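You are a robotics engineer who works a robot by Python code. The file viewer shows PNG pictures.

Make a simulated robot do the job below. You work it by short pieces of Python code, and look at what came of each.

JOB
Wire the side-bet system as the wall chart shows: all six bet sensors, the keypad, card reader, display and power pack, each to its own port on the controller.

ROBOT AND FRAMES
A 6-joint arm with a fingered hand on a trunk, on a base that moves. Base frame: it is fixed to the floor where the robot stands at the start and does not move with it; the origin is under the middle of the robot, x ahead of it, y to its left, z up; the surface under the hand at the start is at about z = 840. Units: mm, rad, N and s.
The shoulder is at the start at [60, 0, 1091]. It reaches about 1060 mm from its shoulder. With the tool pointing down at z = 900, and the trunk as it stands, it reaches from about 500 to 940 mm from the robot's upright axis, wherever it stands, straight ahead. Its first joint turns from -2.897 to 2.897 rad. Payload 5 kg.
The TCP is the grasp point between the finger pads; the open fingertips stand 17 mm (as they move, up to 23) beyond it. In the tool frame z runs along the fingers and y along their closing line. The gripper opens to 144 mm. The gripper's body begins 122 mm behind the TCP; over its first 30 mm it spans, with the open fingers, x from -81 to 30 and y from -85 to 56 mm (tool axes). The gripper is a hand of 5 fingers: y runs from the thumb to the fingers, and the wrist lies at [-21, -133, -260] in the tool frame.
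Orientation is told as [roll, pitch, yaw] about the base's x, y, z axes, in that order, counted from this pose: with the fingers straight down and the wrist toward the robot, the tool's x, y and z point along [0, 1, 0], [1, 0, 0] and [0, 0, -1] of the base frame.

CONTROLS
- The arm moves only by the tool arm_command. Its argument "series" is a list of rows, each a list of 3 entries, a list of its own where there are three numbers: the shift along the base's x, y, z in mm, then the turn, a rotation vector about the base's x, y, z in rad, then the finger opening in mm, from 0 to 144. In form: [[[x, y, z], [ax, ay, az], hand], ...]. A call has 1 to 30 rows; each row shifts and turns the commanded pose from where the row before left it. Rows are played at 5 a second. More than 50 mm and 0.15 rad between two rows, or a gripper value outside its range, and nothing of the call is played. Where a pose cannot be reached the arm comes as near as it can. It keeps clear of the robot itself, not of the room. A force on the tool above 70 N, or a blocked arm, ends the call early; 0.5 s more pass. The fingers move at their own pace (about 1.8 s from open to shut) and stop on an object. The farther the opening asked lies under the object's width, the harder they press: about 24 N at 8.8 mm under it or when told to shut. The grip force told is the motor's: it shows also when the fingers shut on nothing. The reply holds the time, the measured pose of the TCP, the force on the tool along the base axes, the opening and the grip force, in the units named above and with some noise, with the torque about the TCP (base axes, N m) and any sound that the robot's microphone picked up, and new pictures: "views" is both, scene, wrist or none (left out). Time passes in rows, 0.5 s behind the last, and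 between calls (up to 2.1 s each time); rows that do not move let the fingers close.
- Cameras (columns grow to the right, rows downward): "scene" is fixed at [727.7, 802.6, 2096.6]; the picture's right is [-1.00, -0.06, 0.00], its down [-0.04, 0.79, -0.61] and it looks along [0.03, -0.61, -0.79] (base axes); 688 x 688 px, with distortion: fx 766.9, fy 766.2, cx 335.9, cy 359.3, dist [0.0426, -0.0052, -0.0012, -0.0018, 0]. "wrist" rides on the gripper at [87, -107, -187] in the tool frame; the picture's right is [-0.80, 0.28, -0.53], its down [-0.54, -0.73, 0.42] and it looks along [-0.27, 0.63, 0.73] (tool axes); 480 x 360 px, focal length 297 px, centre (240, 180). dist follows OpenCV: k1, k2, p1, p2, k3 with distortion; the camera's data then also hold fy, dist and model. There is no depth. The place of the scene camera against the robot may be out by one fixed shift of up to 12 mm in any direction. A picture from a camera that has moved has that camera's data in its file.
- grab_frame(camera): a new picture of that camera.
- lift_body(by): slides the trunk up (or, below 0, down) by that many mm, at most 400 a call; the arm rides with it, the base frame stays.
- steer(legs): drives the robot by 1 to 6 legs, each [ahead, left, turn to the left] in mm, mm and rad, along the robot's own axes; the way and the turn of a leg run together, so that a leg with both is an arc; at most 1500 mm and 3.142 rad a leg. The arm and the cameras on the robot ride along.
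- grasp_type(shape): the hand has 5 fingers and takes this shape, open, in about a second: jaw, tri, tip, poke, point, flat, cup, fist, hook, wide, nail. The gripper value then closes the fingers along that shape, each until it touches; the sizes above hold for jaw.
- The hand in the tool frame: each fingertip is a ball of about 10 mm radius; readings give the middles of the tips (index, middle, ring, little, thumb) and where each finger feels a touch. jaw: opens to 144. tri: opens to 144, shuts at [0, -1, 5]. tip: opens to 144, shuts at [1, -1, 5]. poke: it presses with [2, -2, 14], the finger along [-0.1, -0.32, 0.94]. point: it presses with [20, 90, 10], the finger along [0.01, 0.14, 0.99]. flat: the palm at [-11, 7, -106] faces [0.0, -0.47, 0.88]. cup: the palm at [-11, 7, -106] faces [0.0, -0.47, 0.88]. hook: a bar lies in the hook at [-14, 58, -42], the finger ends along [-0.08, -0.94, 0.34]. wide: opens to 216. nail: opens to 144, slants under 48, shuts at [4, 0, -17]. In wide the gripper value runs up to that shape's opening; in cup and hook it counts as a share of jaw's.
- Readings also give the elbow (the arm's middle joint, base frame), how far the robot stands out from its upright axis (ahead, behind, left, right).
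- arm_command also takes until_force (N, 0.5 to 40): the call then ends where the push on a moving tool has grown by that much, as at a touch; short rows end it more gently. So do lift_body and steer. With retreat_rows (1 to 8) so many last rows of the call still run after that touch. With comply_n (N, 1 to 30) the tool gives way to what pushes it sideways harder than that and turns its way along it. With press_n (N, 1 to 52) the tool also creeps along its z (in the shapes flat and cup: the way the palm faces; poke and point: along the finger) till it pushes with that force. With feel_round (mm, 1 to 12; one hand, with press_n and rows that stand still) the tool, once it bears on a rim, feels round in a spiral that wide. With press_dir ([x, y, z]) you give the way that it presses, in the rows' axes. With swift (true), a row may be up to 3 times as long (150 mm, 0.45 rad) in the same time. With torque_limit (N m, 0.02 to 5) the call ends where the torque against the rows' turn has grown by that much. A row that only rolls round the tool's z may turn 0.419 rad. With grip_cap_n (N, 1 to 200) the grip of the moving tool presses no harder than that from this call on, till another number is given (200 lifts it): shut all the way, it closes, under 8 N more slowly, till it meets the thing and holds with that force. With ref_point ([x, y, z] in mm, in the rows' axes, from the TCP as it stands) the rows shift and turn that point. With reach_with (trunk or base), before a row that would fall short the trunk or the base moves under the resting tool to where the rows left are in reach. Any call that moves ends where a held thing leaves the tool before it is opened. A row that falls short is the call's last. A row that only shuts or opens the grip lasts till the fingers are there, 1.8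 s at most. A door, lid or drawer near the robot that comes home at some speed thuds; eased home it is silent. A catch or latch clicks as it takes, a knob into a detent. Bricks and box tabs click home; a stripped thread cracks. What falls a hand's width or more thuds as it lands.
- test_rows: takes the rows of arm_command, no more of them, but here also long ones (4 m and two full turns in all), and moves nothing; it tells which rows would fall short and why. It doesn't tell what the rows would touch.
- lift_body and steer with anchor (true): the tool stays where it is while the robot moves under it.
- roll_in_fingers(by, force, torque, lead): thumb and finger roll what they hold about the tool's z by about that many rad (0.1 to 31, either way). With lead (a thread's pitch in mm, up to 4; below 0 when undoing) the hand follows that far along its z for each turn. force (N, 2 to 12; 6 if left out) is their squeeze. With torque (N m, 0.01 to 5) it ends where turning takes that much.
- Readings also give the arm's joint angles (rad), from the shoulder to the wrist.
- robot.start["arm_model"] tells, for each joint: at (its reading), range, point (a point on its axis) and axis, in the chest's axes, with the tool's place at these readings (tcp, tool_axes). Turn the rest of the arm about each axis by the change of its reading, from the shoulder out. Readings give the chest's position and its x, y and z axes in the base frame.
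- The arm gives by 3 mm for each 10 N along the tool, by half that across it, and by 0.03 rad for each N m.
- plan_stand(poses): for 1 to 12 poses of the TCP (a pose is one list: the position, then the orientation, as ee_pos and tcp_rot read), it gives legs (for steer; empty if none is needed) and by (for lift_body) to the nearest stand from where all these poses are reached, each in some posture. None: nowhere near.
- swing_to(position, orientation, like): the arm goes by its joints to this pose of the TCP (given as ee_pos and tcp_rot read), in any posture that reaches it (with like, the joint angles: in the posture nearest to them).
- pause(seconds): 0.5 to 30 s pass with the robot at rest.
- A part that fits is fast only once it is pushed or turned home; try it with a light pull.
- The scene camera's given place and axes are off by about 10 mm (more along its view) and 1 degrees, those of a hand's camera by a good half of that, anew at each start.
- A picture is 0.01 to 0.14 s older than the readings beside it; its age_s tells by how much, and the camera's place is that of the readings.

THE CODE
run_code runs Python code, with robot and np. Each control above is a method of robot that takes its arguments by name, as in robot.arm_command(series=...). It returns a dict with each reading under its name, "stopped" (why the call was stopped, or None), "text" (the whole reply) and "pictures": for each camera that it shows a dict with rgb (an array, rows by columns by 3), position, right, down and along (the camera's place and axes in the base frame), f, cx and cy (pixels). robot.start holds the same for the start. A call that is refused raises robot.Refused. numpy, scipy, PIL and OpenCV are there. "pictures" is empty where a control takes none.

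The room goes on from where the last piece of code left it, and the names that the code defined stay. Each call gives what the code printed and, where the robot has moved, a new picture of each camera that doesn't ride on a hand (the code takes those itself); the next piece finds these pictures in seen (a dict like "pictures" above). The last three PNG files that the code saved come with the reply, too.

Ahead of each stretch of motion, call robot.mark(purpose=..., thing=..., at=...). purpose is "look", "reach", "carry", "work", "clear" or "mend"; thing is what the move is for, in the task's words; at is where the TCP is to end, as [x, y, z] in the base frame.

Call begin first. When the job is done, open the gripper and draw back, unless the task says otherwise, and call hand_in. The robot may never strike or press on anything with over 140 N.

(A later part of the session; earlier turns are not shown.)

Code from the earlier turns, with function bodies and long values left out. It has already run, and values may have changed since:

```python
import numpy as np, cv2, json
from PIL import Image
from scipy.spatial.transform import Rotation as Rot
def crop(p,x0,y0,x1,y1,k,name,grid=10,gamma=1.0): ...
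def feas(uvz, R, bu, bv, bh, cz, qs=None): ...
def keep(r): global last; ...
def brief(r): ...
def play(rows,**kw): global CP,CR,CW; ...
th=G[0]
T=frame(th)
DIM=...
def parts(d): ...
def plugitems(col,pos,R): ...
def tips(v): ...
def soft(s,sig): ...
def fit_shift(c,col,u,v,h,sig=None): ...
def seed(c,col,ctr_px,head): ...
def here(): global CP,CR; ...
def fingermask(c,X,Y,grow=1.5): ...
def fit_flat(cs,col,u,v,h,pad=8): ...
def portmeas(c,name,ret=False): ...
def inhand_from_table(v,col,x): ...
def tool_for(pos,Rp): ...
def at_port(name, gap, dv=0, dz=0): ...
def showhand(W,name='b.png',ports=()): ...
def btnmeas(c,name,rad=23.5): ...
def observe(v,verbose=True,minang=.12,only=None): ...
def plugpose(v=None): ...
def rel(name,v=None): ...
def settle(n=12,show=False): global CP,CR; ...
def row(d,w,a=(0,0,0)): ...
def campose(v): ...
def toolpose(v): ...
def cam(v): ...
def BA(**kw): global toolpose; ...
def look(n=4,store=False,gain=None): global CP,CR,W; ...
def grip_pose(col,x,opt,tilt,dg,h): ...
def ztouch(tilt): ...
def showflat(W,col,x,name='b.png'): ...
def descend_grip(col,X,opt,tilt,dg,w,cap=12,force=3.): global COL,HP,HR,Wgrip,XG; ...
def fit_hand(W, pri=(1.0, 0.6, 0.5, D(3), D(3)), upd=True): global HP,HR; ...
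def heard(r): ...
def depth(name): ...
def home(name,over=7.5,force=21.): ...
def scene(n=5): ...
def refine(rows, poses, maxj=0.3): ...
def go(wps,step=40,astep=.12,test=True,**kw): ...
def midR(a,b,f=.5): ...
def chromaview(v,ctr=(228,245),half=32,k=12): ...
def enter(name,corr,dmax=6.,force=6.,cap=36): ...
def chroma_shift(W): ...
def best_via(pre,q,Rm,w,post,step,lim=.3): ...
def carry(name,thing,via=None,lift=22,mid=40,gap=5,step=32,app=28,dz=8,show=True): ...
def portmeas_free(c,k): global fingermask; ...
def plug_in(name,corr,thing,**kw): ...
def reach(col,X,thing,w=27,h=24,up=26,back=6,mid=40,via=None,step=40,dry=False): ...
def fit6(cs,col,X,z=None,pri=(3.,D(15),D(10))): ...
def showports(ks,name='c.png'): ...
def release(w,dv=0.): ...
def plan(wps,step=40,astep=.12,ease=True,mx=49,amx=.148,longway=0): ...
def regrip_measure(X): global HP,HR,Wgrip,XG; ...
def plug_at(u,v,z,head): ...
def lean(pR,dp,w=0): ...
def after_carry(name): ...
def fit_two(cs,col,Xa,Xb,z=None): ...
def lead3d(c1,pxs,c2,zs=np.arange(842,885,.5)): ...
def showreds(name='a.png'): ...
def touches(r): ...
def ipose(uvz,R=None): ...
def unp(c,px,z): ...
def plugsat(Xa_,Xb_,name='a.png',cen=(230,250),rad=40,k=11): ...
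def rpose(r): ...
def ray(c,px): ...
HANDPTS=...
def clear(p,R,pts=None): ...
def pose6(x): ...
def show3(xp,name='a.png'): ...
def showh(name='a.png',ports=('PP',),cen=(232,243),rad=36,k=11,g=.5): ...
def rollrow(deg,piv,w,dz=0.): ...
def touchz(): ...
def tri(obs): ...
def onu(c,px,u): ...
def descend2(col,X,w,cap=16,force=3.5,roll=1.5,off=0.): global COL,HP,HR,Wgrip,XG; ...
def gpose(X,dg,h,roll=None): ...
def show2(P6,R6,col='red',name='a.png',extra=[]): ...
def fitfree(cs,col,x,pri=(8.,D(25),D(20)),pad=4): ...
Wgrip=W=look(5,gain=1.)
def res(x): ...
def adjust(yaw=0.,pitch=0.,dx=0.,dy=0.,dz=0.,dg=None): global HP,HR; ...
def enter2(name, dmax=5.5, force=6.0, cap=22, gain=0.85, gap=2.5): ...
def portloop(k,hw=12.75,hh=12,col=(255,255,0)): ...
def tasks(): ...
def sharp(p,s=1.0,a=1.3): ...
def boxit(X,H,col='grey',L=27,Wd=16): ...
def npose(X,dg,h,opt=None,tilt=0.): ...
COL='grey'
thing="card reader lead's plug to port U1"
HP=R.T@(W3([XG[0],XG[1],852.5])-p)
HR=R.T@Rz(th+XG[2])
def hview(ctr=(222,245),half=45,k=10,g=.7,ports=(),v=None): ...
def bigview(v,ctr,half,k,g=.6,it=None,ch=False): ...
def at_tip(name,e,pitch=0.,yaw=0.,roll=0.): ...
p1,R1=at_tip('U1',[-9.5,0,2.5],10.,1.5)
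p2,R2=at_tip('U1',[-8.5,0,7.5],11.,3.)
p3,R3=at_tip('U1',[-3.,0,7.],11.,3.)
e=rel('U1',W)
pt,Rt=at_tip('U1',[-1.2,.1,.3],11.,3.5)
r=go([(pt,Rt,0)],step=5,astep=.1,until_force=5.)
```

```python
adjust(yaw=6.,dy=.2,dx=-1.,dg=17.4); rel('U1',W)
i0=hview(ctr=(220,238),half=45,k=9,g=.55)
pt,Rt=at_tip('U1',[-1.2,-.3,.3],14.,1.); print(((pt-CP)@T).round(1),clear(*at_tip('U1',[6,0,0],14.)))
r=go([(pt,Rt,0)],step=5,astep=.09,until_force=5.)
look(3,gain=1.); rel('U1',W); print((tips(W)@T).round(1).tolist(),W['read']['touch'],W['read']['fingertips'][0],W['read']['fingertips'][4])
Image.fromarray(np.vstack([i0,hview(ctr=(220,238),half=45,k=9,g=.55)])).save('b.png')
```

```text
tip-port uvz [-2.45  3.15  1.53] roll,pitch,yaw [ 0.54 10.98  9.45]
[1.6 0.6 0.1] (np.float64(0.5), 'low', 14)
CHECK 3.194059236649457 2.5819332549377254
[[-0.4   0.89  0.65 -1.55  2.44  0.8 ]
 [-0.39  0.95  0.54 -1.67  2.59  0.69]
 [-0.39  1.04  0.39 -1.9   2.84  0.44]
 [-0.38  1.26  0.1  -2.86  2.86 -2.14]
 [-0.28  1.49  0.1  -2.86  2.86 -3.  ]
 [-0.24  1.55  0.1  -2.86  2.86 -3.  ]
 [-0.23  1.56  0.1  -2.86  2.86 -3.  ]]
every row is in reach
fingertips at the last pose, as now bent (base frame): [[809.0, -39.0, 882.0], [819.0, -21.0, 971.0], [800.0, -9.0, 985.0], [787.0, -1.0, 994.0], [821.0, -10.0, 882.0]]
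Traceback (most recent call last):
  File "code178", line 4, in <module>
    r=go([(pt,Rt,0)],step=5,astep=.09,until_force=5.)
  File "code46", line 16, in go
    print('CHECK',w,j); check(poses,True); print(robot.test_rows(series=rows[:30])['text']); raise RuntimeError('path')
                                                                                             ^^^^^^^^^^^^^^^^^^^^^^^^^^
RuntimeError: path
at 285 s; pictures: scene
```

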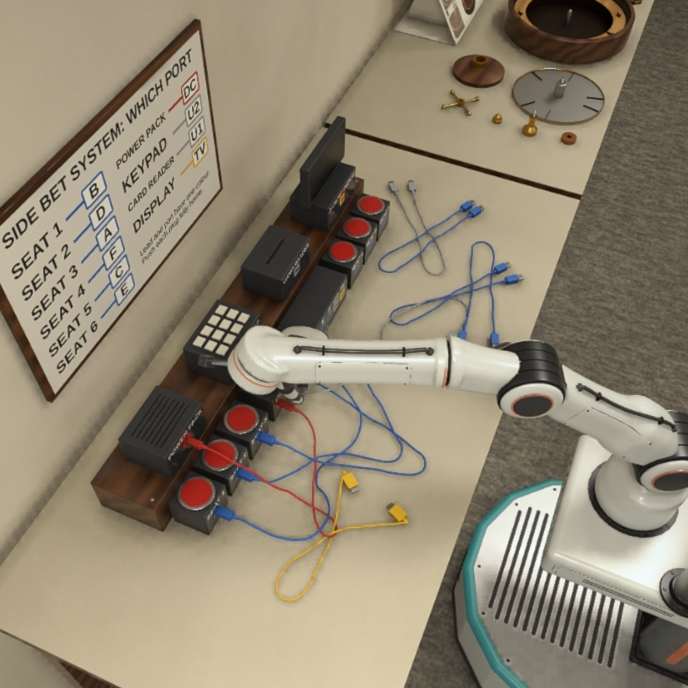

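```python
Image.fromarray(i0).save('b.png')
print(last['joint angles'],last['chest position'],last['robot x, y, heading'],last.get('stands out'),[k for k in last.keys()])
x,y,h0=last['robot x, y, heading']; b=np.array([x,y,0])@T; cz=last['chest position'][2]; print(b,h0-th)
q0=np.array(last['joint angles'])
for nm,ps in [('now',(CP,CR)),('p11y1',at_tip('U1',[-1.2,0,0],11.,1.)),('p11y3 d5',at_tip('U1',[5,0,0],11.,3.)),('p14y1',at_tip('U1',[-1.2,0,0],14.,1.)),('p14 d6',at_tip('U1',[6,0,0],14.,1.)),('home p3',at_tip('U1',[15,0,0],3.,0.))]:
    o=[]
    for du,dv,dz in[(0,0,0),(0,0,50),(0,0,100),(0,0,150),(20,0,0),(0,60,0),(0,60,100)]:
        f=feas(ps[0]@T,ps[1],b[0]+du,b[1]+dv,h0,cz+dz,[q0]); o.append(None if f is None else round(f[0][3],2))
    print(nm,o)
```

```text
[-0.4, 0.831, 0.0, 0.742, -1.471, 2.332, 0.885] [102.9, 93.0, 901.5] [103.1, 89.0, -0.358] [826.0, 319.0, 337.0, 319.0] ['stopped', 'text', 'time', 'ee_pos', 'tcp_rot', 'wrist_force', 'torque', 'gripper_width', 'grip_force', 'shape', 'fingertips', 'touch', 'joint angles', 'elbow', "joints allow a turn about the tool's z of", 'trunk travel left (down, up)', 'robot x, y, heading', 'stands out', 'chest position', 'chest axes', 'pictures']
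[ 65.715 119.299   0.   ] -0.002823664467223652
now [np.float64(0.74), np.float64(0.87), np.float64(0.96), np.float64(1.02), np.float64(0.89), np.float64(0.91), np.float64(1.1)]
p11y1 [np.float64(0.49), np.float64(0.69), np.float64(0.8), np.float64(0.87), np.float64(0.72), np.float64(0.75), np.float64(0.96)]
p11y3 d5 [np.float64(0.47), np.float64(0.68), np.float64(0.79), np.float64(0.86), np.float64(0.71), np.float64(0.74), np.float64(0.96)]
p14y1 [None, np.float64(0.52), np.float64(0.67), np.float64(0.75), np.float64(0.57), np.float64(0.6), np.float64(0.86)]
p14 d6 [None, np.float64(0.38), np.float64(0.59), np.float64(0.68), None, np.float64(0.51), np.float64(0.81)]
home p3 [np.float64(0.72), np.float64(0.85), np.float64(0.94), np.float64(0.99), np.float64(0.88), np.float64(0.9), np.float64(1.08)]
at 285 s; pictures: b.png
```

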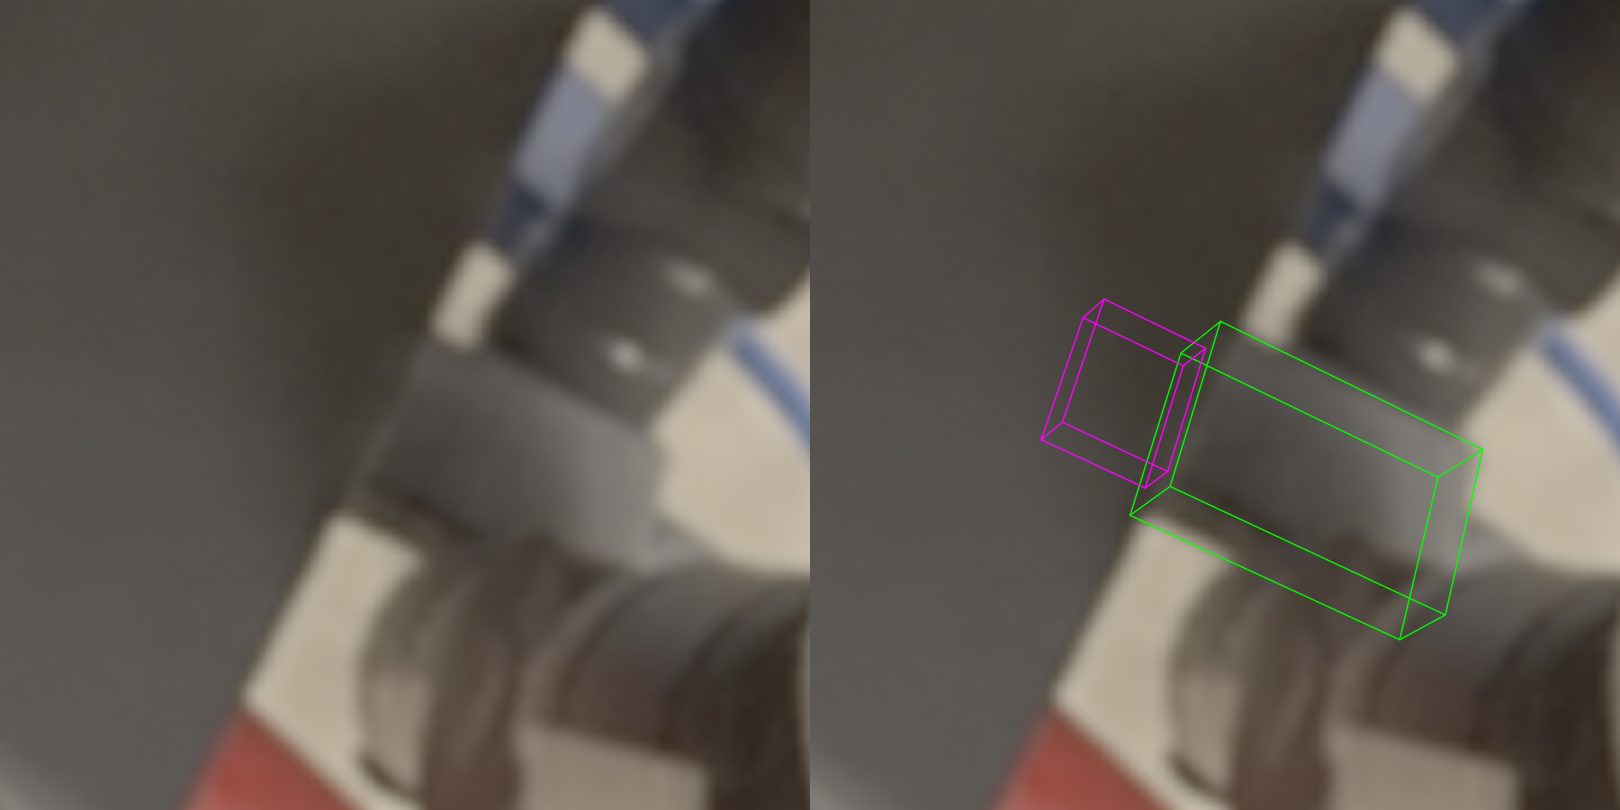

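```python
r=keep(robot.lift_body(by=100,anchor=True,until_force=9)); brief(r); print(r['chest position'],r['joint angles'])
look(3,gain=1.); rel('U1',W); print((tips(W)@T).round(1).tolist(),W['read']['touch'],W['read']['fingertips'][0],W['read']['fingertips'][4])
Image.fromarray(hview(ctr=(220,238),half=45,k=9,g=.55)).save('b.png')
```

```text
t 291.7 uvz [771.5 258.2 887.2] rot [-0.119, -0.007, -1.826] F(uvz) [-1.5  0.8  0.9] w 8.5 g 17.9 stop None
[103.3, 92.6, 998.3] [-0.398, 0.84, 0.0, 0.965, -1.26, 2.021, 1.206]
tip-port uvz [-2.36  2.69  1.43] roll,pitch,yaw [ 0.47 10.92  9.51]
[[773.6, 242.5, 881.0], [769.4, 275.5, 882.7]] [[1.0, 8.9, 6.0], None, None, None, [0.6, -9.2, 5.2]] [1.0, 15.8, 6.2] [-0.1, -17.5, 4.5]
at 292 s; pictures: scene, b.png
```

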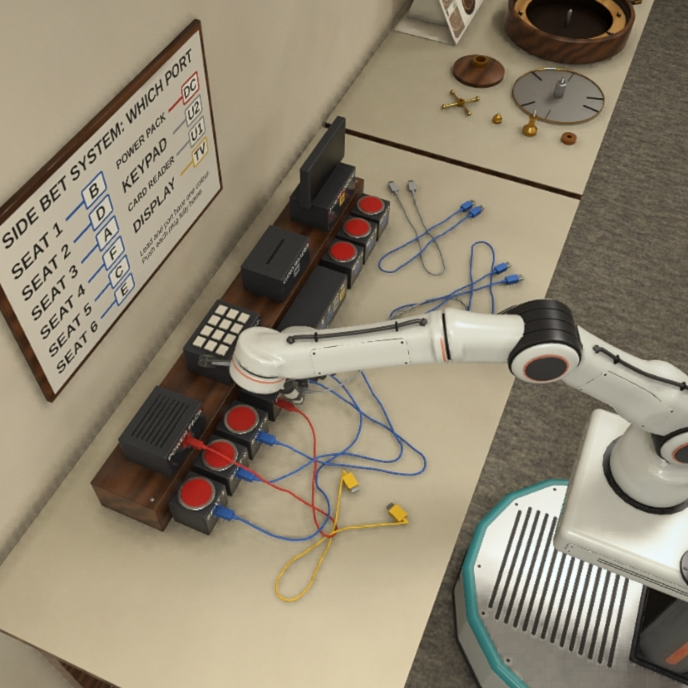

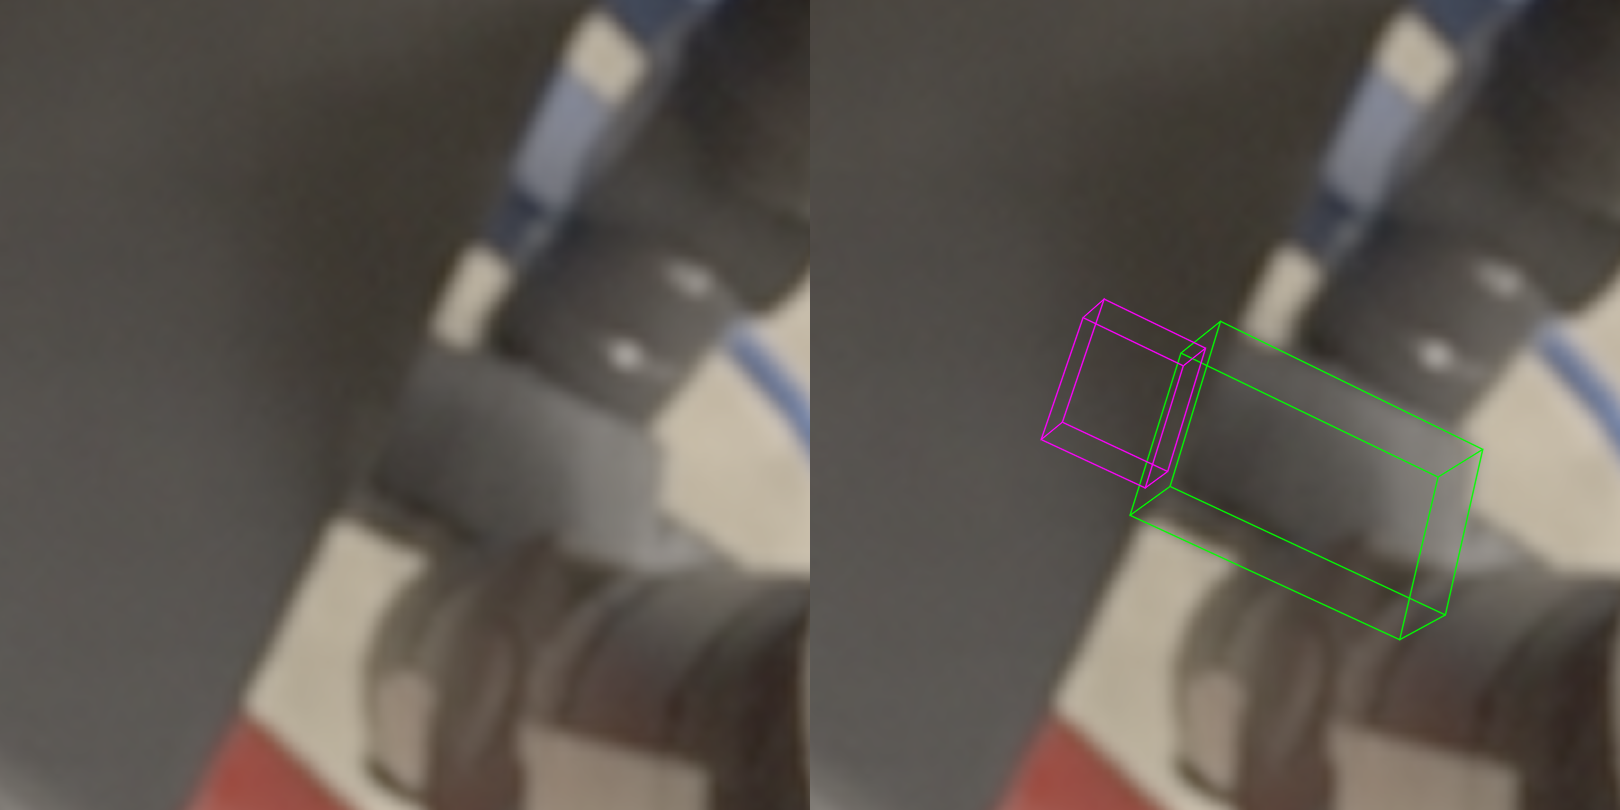

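```python
pt,Rt=at_tip('U1',[-1.8,-.3,.3],13.,1.5); print(((pt-CP)@T).round(1),clear(*at_tip('U1',[6,0,0],13.)),HANDPTS[14],HANDPTS[6])
r=go([(pt,Rt,0)],step=5,astep=.09,until_force=5.)
look(3,gain=1.); rel('U1',W); print((tips(W)@T).round(1).tolist(),W['read']['touch'],W['read']['fingertips'][0],W['read']['fingertips'][4])
Image.fromarray(hview(ctr=(220,238),half=45,k=9,g=.55)).save('b.png'); crop(W,100,100,400,360,4,'a.png',20,.6);
```

```text
[ 0.7  0.9 -0.2] (np.float64(1.2), 'low', 14) [  0. -35. -25.  12.] [  5.  45. -40.  11.]
t 292.8 uvz [772.2 258.9 887.1] rot [-0.153, -0.031, -1.96] F(uvz) [ 0.4 -0.5 -0.2] w 9.1 g 18.0 stop None
tip-port uvz [-1.61 -0.56  0.86] roll,pitch,yaw [-0.08 12.87  1.7 ]
[[772.2, 242.7, 881.8], [772.5, 276.0, 882.6]] [[1.1, 8.0, 6.1], None, None, None, [0.4, -9.2, 5.3]] [1.0, 15.8, 6.2] [-0.1, -17.5, 4.5]
at 293 s; pictures: scene, b.png, a.png
```

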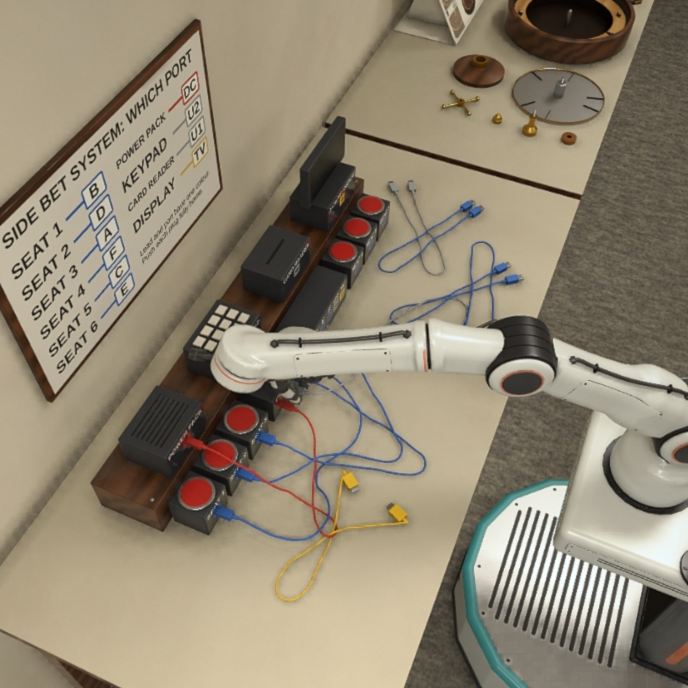

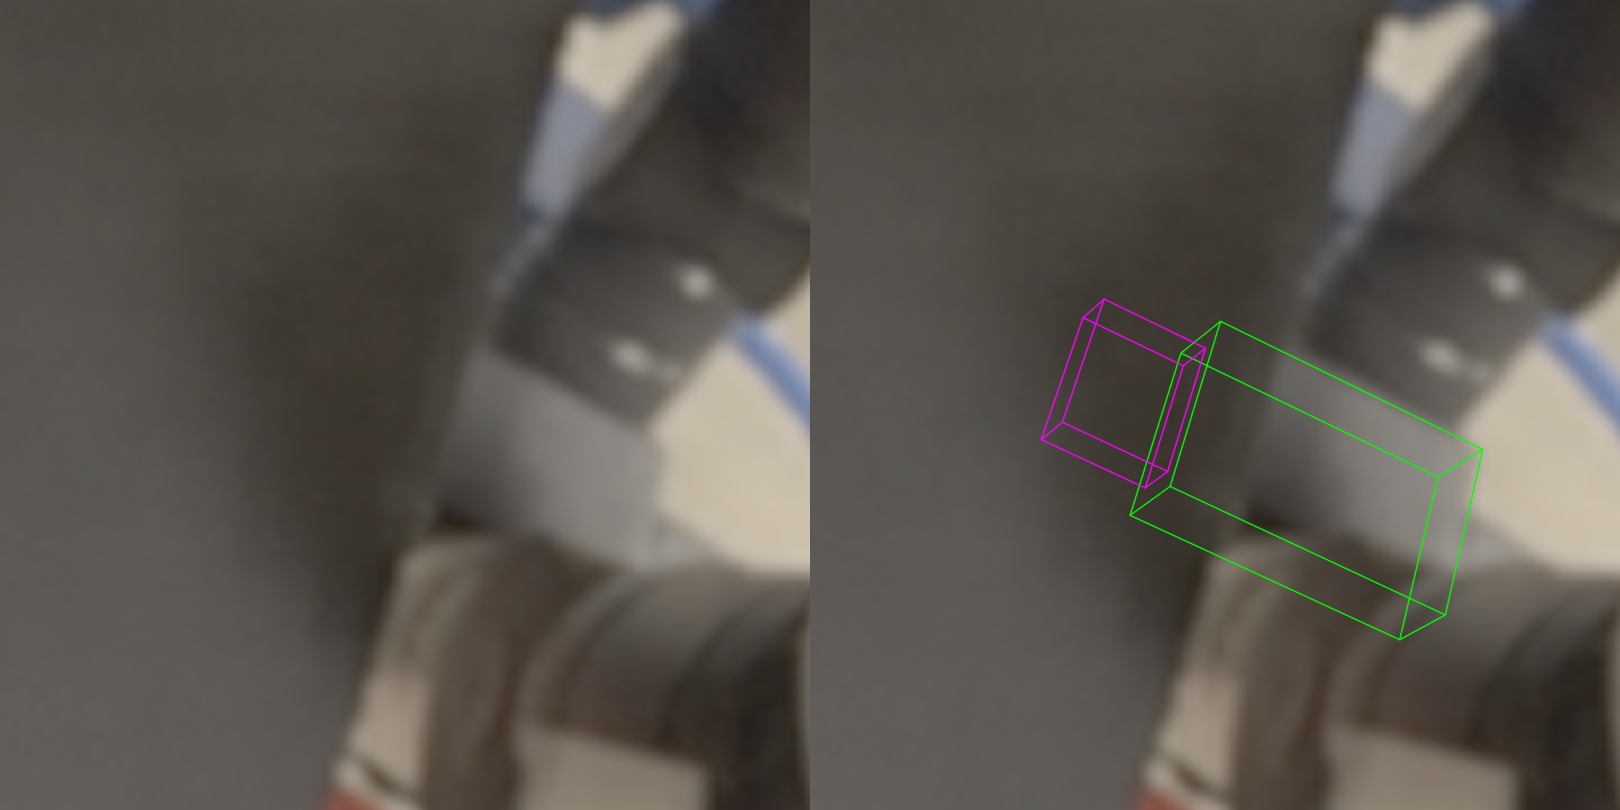

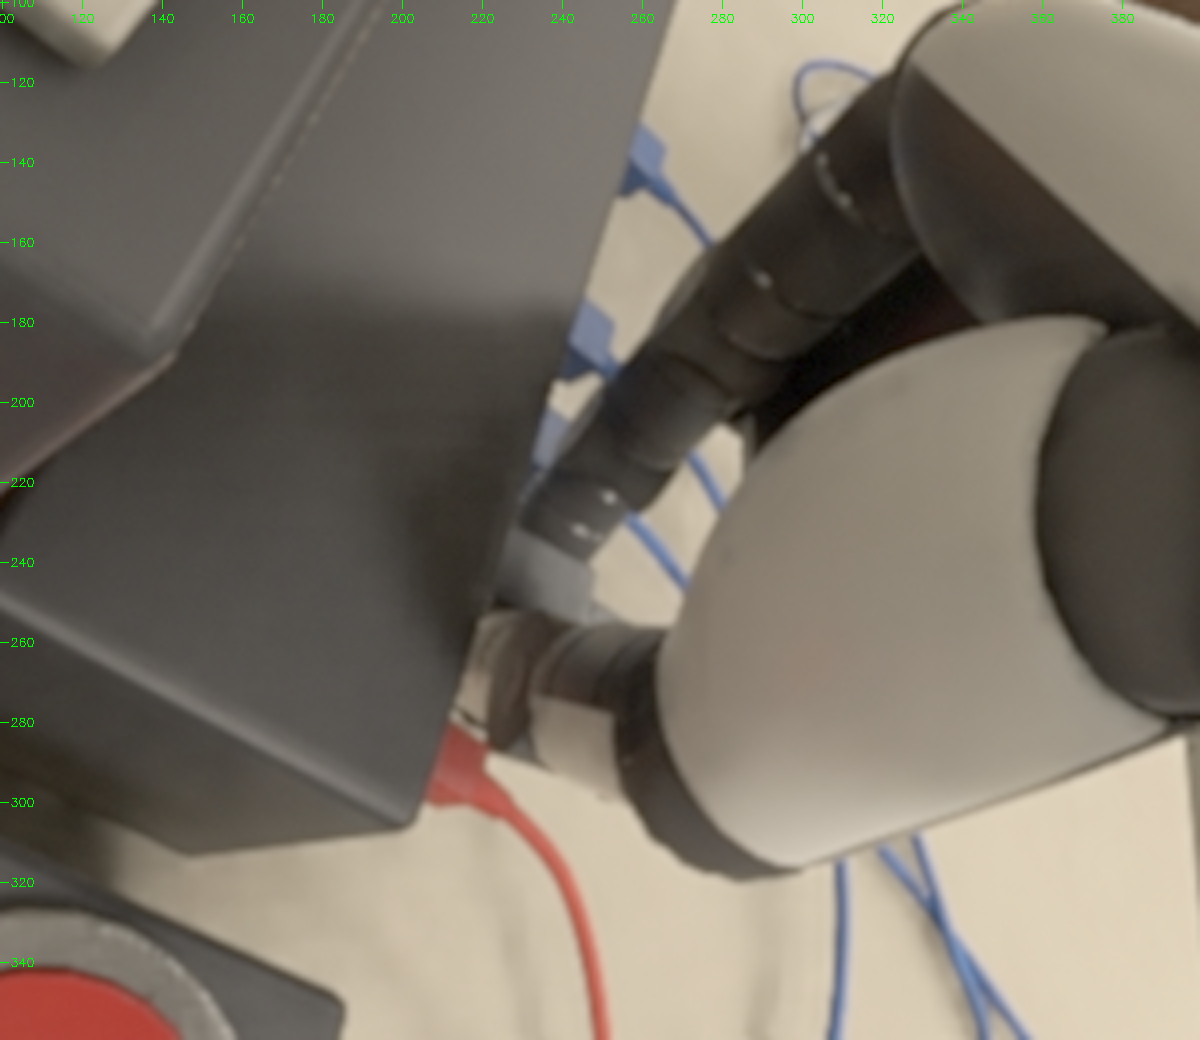

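```python
r=play([row([1.5,.3,-.6],0),row([2,0,-.2],0),row([2,0,-.3],0),row([1.5,0,-.3],0)],until_force=6.5,grip_cap_n=22); brief(r)
look(3,gain=1.); rel('U1',W); print(heard(r),(tips(W)@T).round(1).tolist(),W['read']['touch'],W['read']['fingertips'][0],W['read']['fingertips'][4])
Image.fromarray(hview(ctr=(230,238),half=45,k=9,g=.55)).save('b.png')
```

```text
t 294.6 uvz [774.  259.6 886. ] rot [-0.158, -0.034, -1.96] F(uvz) [-3.1 -1.1  1.4] w 8.6 g 22.2 stop stopped in row 4: the force on the tool changed by as much as was asked; the commanded pose now lies on the row's line, as far along as the tool got
tip-port uvz [ 0.12 -0.26 -0.96] roll,pitch,yaw [-0.23 13.19  1.61]
[] [[775.2, 244.1, 880.3], [774.3, 276.4, 880.9]] [[1.0, 8.4, 5.6], None, None, None, [-0.3, -9.2, 5.6]] [2.2, 14.7, 5.8] [-0.1, -17.5, 4.5]
at 295 s; pictures: scene, b.png
```

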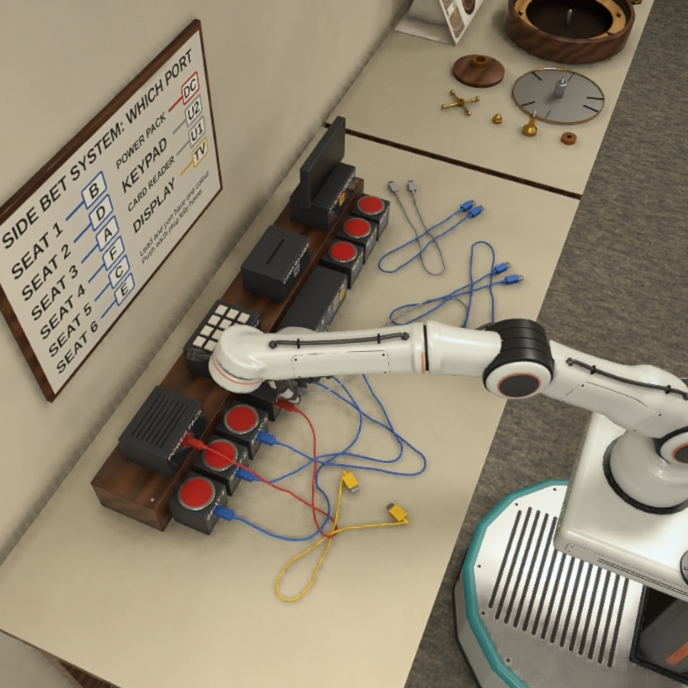

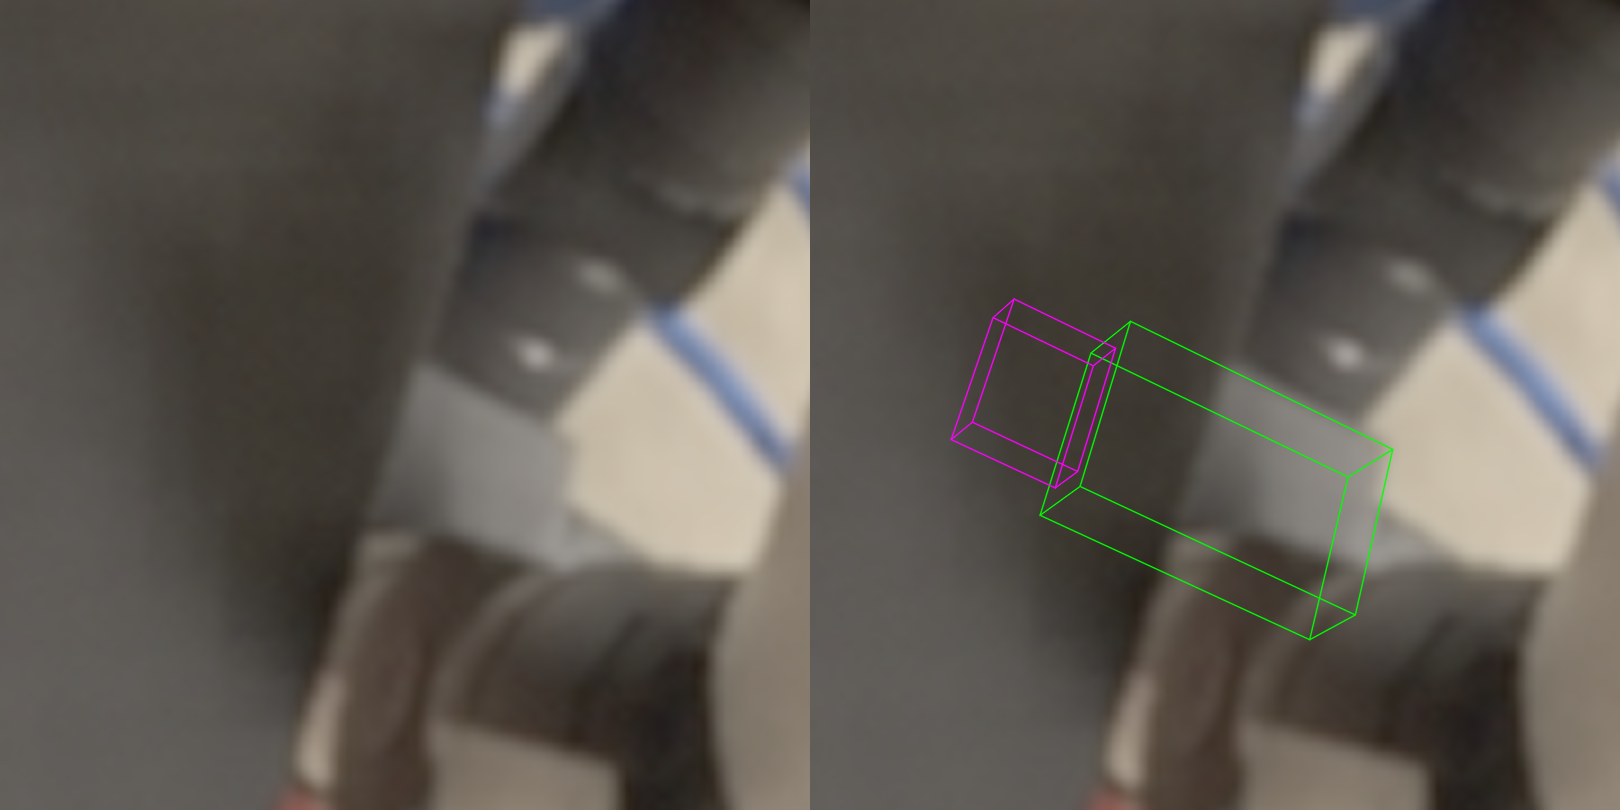

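```python
adjust(pitch=1.5,yaw=-1.,dg=17.4); rel('U1',W)
pt,Rt=at_tip('U1',[-1.3,0,.5],12.5,.6); d=pt-CP; a=Rot.from_matrix(Rt@CR.T).as_rotvec(); print((d@T).round(1))
r=play([[(d*[1,1,.3]).tolist(),(a*.4).tolist(),0],[(d*[0,0,.7]).tolist(),(a*.6).tolist(),0]]); brief(r)
look(2,gain=1.); e=rel('U1',W)
r=play([row([1.2,-e[1]*.7,(.4-e[2])*.7],0),row([2,0,0],0),row([2,0,-.2],0),row([1.5,0,-.3],0)],until_force=7.,grip_cap_n=22); brief(r)
look(3,gain=1.); rel('U1',W); print(heard(r),(tips(W)@T).round(1).tolist(),W['read']['touch'],W['read']['fingertips'][0],W['read']['fingertips'][4])
Image.fromarray(hview(ctr=(230,238),half=45,k=9,g=.55)).save('b.png')
```

```text
tip-port uvz [-0.04 -0.74 -1.66] roll,pitch,yaw [-0.35 14.69  0.61]
[-1.8  0.7  1.2]
t 295.2 uvz [773.9 260.2 886.3] rot [-0.121, -0.03, -1.963] F(uvz) [-0.8 -1.9 -2.2] w 8.6 g 21.7 stop None
tip-port uvz [ 0.36  1.05 -0.23] roll,pitch,yaw [-0.09 12.58  0.53]
t 296.7 uvz [774.8 260.  887.5] rot [-0.126, -0.029, -1.965] F(uvz) [-4.7 -0.3 -1.4] w 8.6 g 21.9 stop stopped in row 4: the force on the tool changed by as much as was asked; the commanded pose now lies on the row's line, as far along as the tool got
tip-port uvz [ 0.84 -0.06  0.78] roll,pitch,yaw [-0.1  12.84  0.44]
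[] [[775.8, 244.8, 881.9], [775.1, 277.1, 883.3]] [[0.9, 8.2, 5.4], None, None, None, [1.8, -9.3, 5.3]] [2.2, 14.7, 5.8] [-0.1, -17.4, 3.7]
at 297 s; pictures: scene, b.png
```

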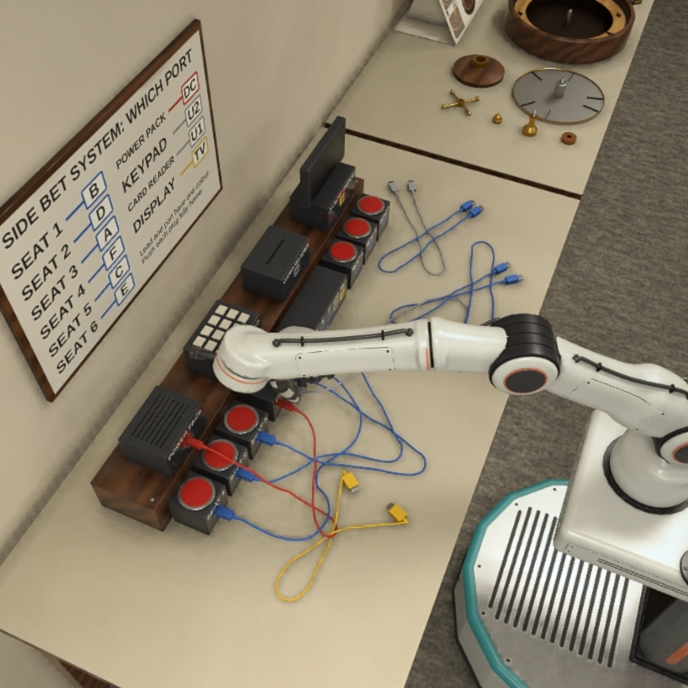

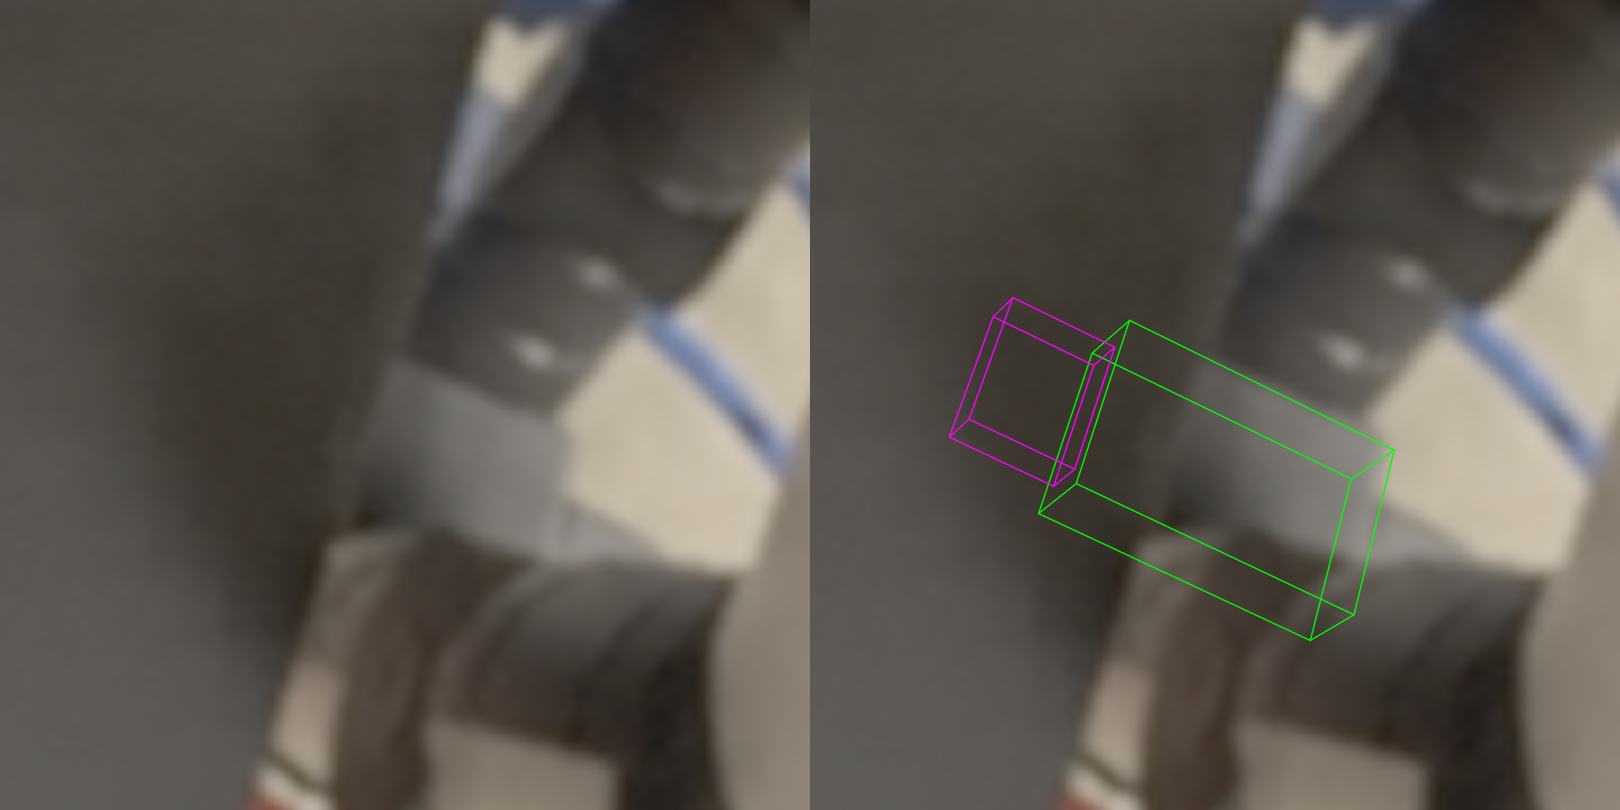

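```python
def steprows(poses):
    rows=[]; p,R=CP,CR
    for pn,Rn in poses: rows.append([(pn-p).tolist(),Rot.from_matrix(Rn@R.T).as_rotvec().tolist(),0.]); p,R=pn,Rn
    return rows
def state(name,img=True,ctr=(230,238)):
    look(3,gain=1.); rel(name,W); print(heard(last),(tips(W)@T).round(1).tolist(),W['read']['touch'][0::4] if W['read']['touch'] else None,W['read']['fingertips'][0],W['read']['fingertips'][4])
    if img: Image.fromarray(hview(ctr=ctr,half=45,k=9,g=.55)).save('b.png')
r=play(steprows([at_tip('U1',[1.,-.1,.1],10.,.5),at_tip('U1',[1.5,-.1,-.2],7.5,.5),at_tip('U1',[2.5,-.1,-.3],5.,.5),at_tip('U1',[3.5,-.1,-.3],4.,.5)]),until_force=8.); brief(r)
state('U1')
```

```text
t 298.3 uvz [774.4 259.6 883.3] rot [0.024, -0.025, -1.97] F(uvz) [-3.7 -1.3  1.3] w 8.6 g 22.3 stop stopped in row 4: the force on the tool changed by as much as was asked; the commanded pose now lies on the row's line, as far along as the tool got
tip-port uvz [ 2.24 -0.43  0.8 ] roll,pitch,yaw [-0.25  4.26  0.38]
[] [[776.3, 244.5, 878.2], [775.4, 276.7, 879.4]] [[1.2, 10.5, 5.7], [1.3, -10.3, 5.2]] [2.2, 14.7, 5.8] [-0.1, -17.4, 3.7]
at 298 s; pictures: scene, b.png
```

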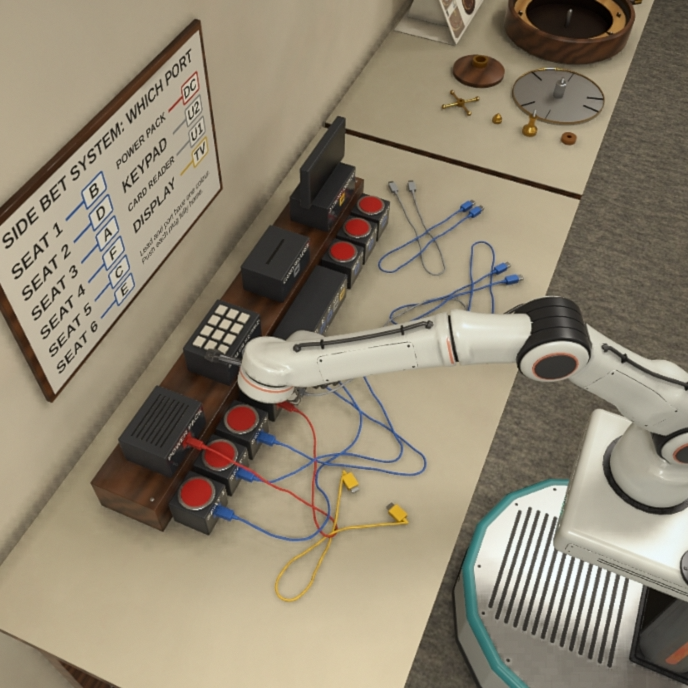

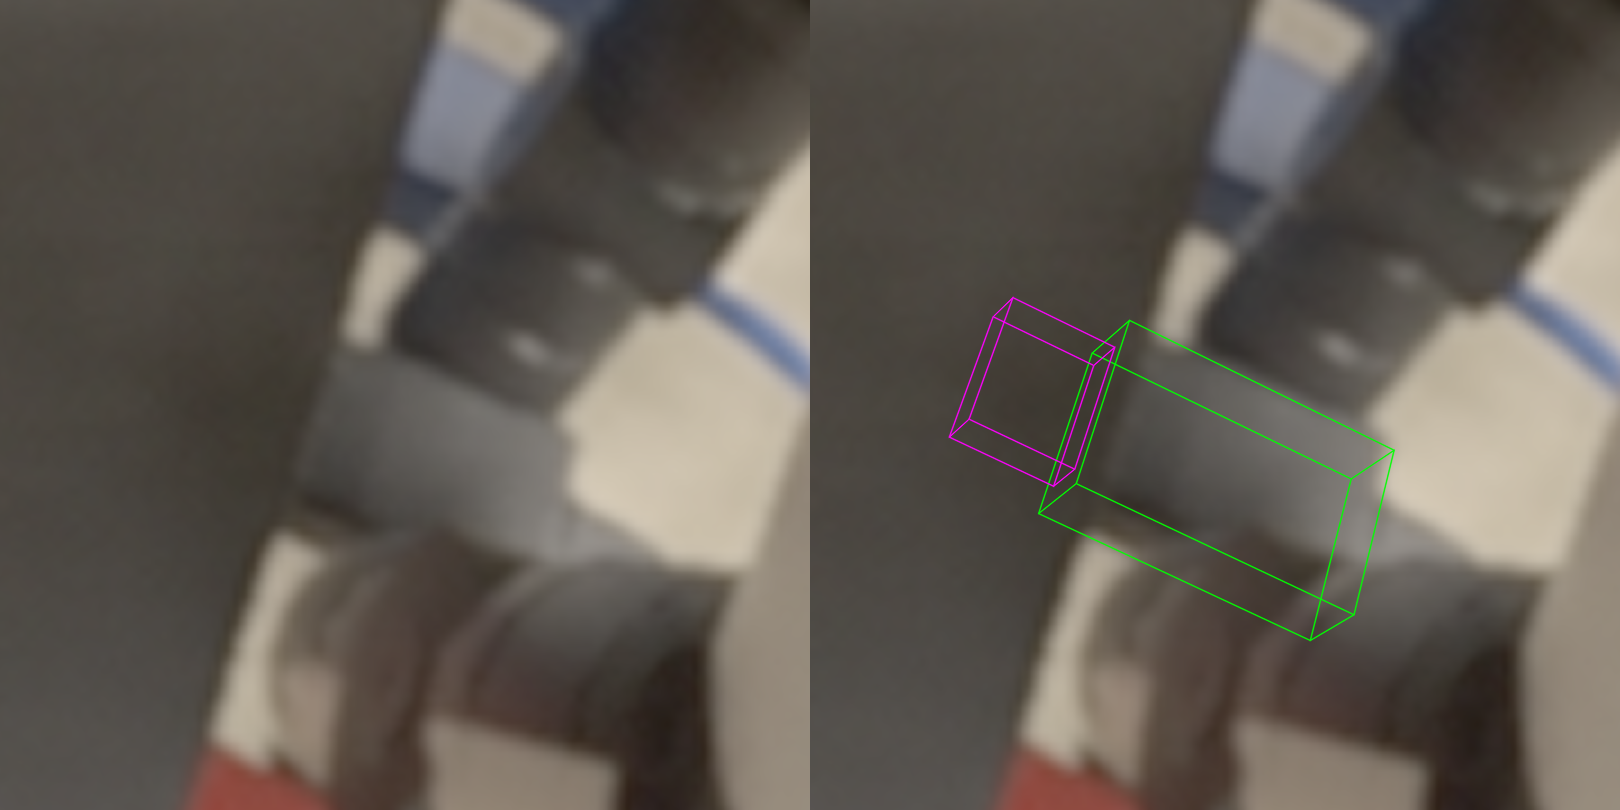

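```python
look(12); p,R=toolpose(W)
HP0,HR0=HP.copy(),HR.copy(); ims=[]
for pt_,yw in[(0,0),(7,0),(12,0)]:
    HP,HR=HP0.copy(),HR0.copy(); adjust(pitch=pt_,yaw=yw,dg=17.4)
    it=plugitems(COL,p+R@HP,R@HR); cn=parts(DIM[COL])[1]
    it+=[('loop',(np.array([[-27,3.3,0],[-39,2.1,0],[-39,-2.1,0],[-27,-3.3,0]])@HR.T+HP)@R.T+p,(255,255,0))]
    ims.append(bigview(W,(236,242),28,14,g=.55,it=it))
HP,HR=HP0,HR0
Image.fromarray(np.vstack([np.hstack([bigview(W,(236,242),28,14,g=.55),ims[0]]),np.hstack(ims[1:])])).save('a.png')
```

```text
at 298 s; pictures: a.png
```

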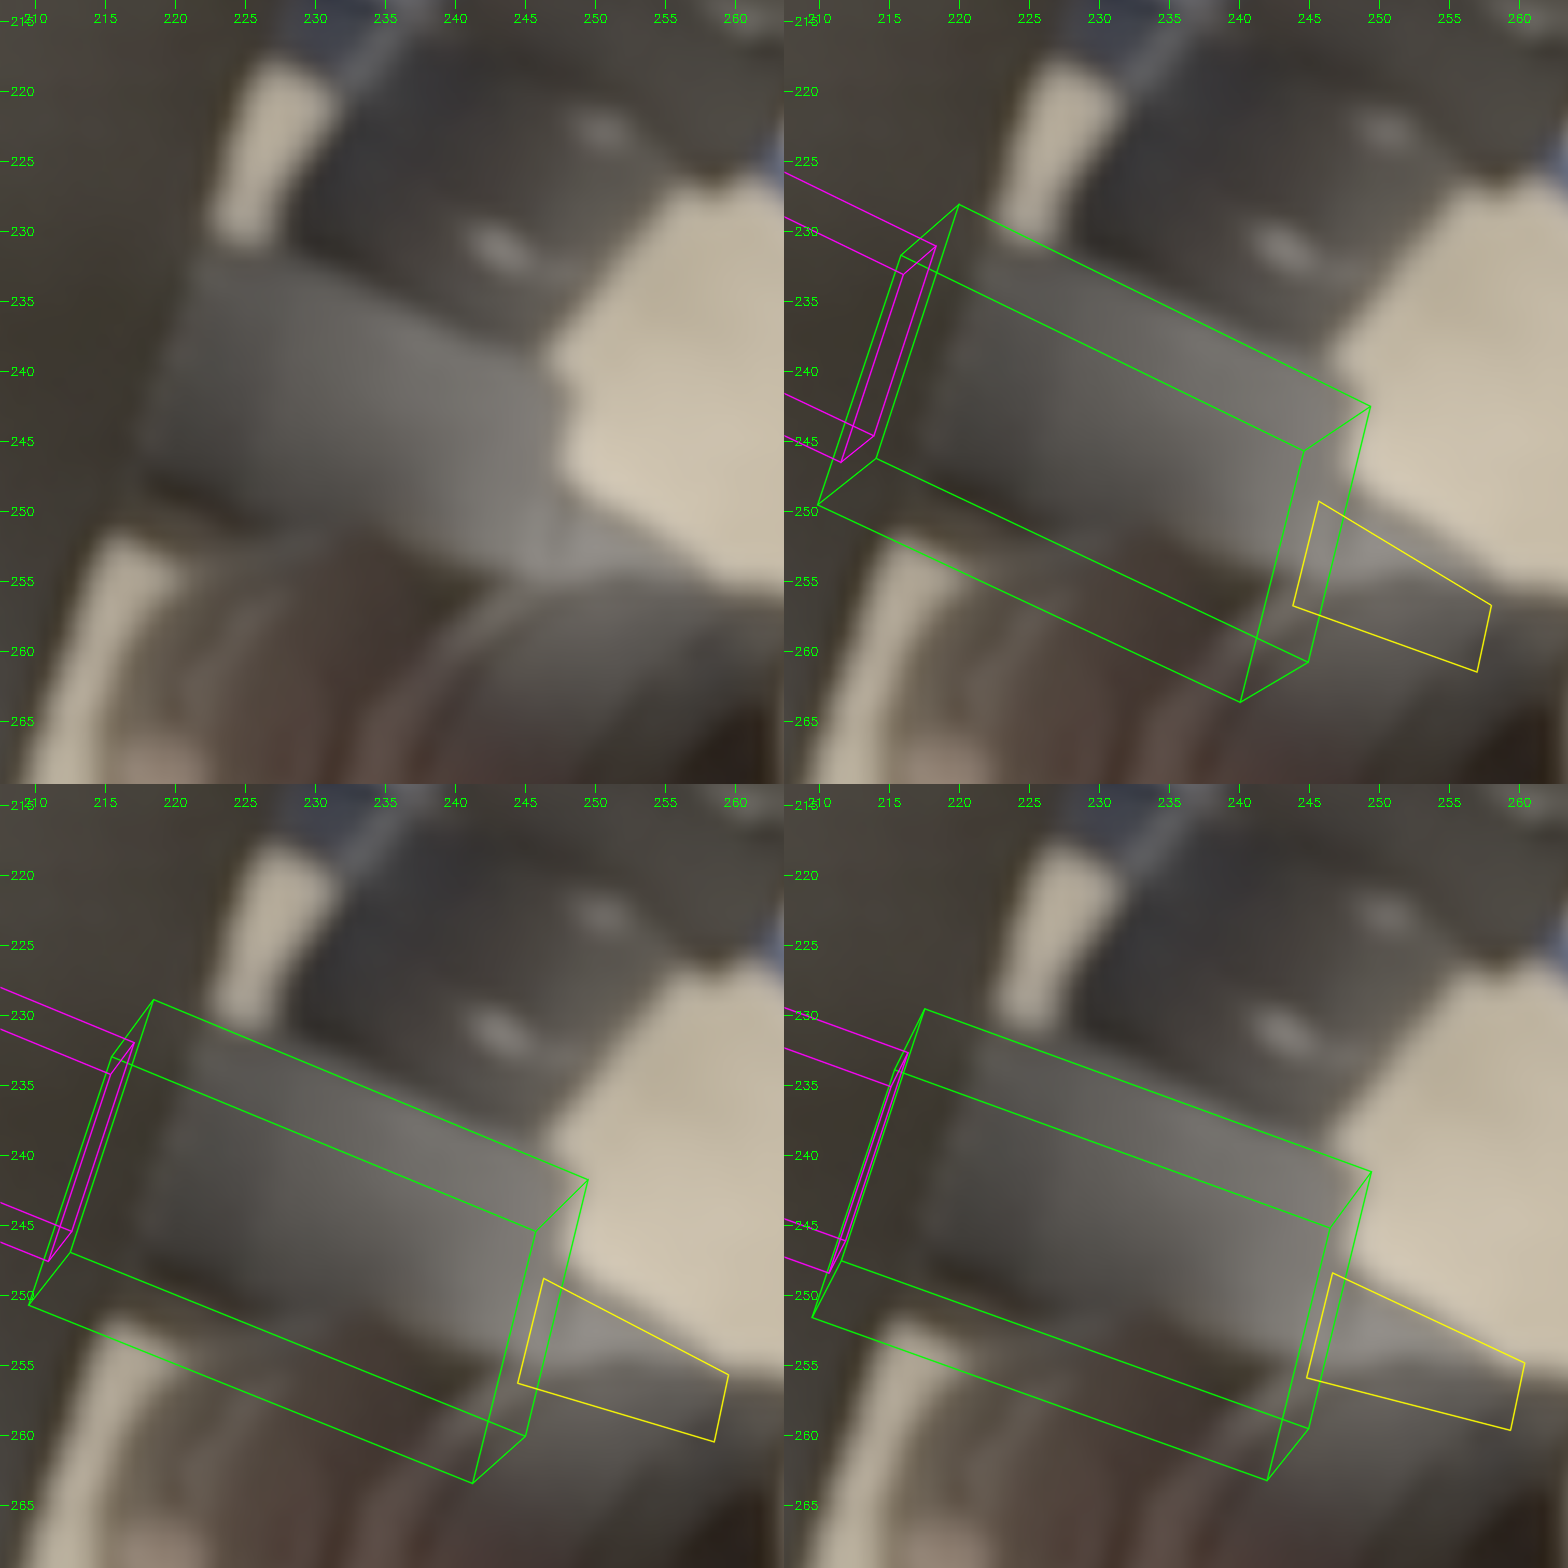

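```python
r=play([row([1.5,0,-.8],0),row([1.5,0,-.7],0),row([1.5,0,0],0),row([1.5,0,0],0)],until_force=11.,grip_cap_n=24); brief(r)
state('U1')
```

```text
t 299.2 uvz [771.8 260.1 884. ] rot [0.019, -0.028, -1.971] F(uvz) [ 0.5  1.3 -0.6] w 8.0 g 24.0 stop stopped in row 2: the force on the tool changed by as much as was asked; the commanded pose now lies on the row's line, as far along as the tool got
tip-port uvz [-0.24 -0.47  1.73] roll,pitch,yaw [-0.4  4.5  0.3]
[] [[772.1, 245.7, 879.3], [766.3, 275.4, 880.5]] [[1.1, 7.4, 5.0], [-6.7, -9.3, 3.8]] [0.4, 13.6, 5.7] [-6.7, -15.8, 3.5]
at 300 s; pictures: scene, b.png
```

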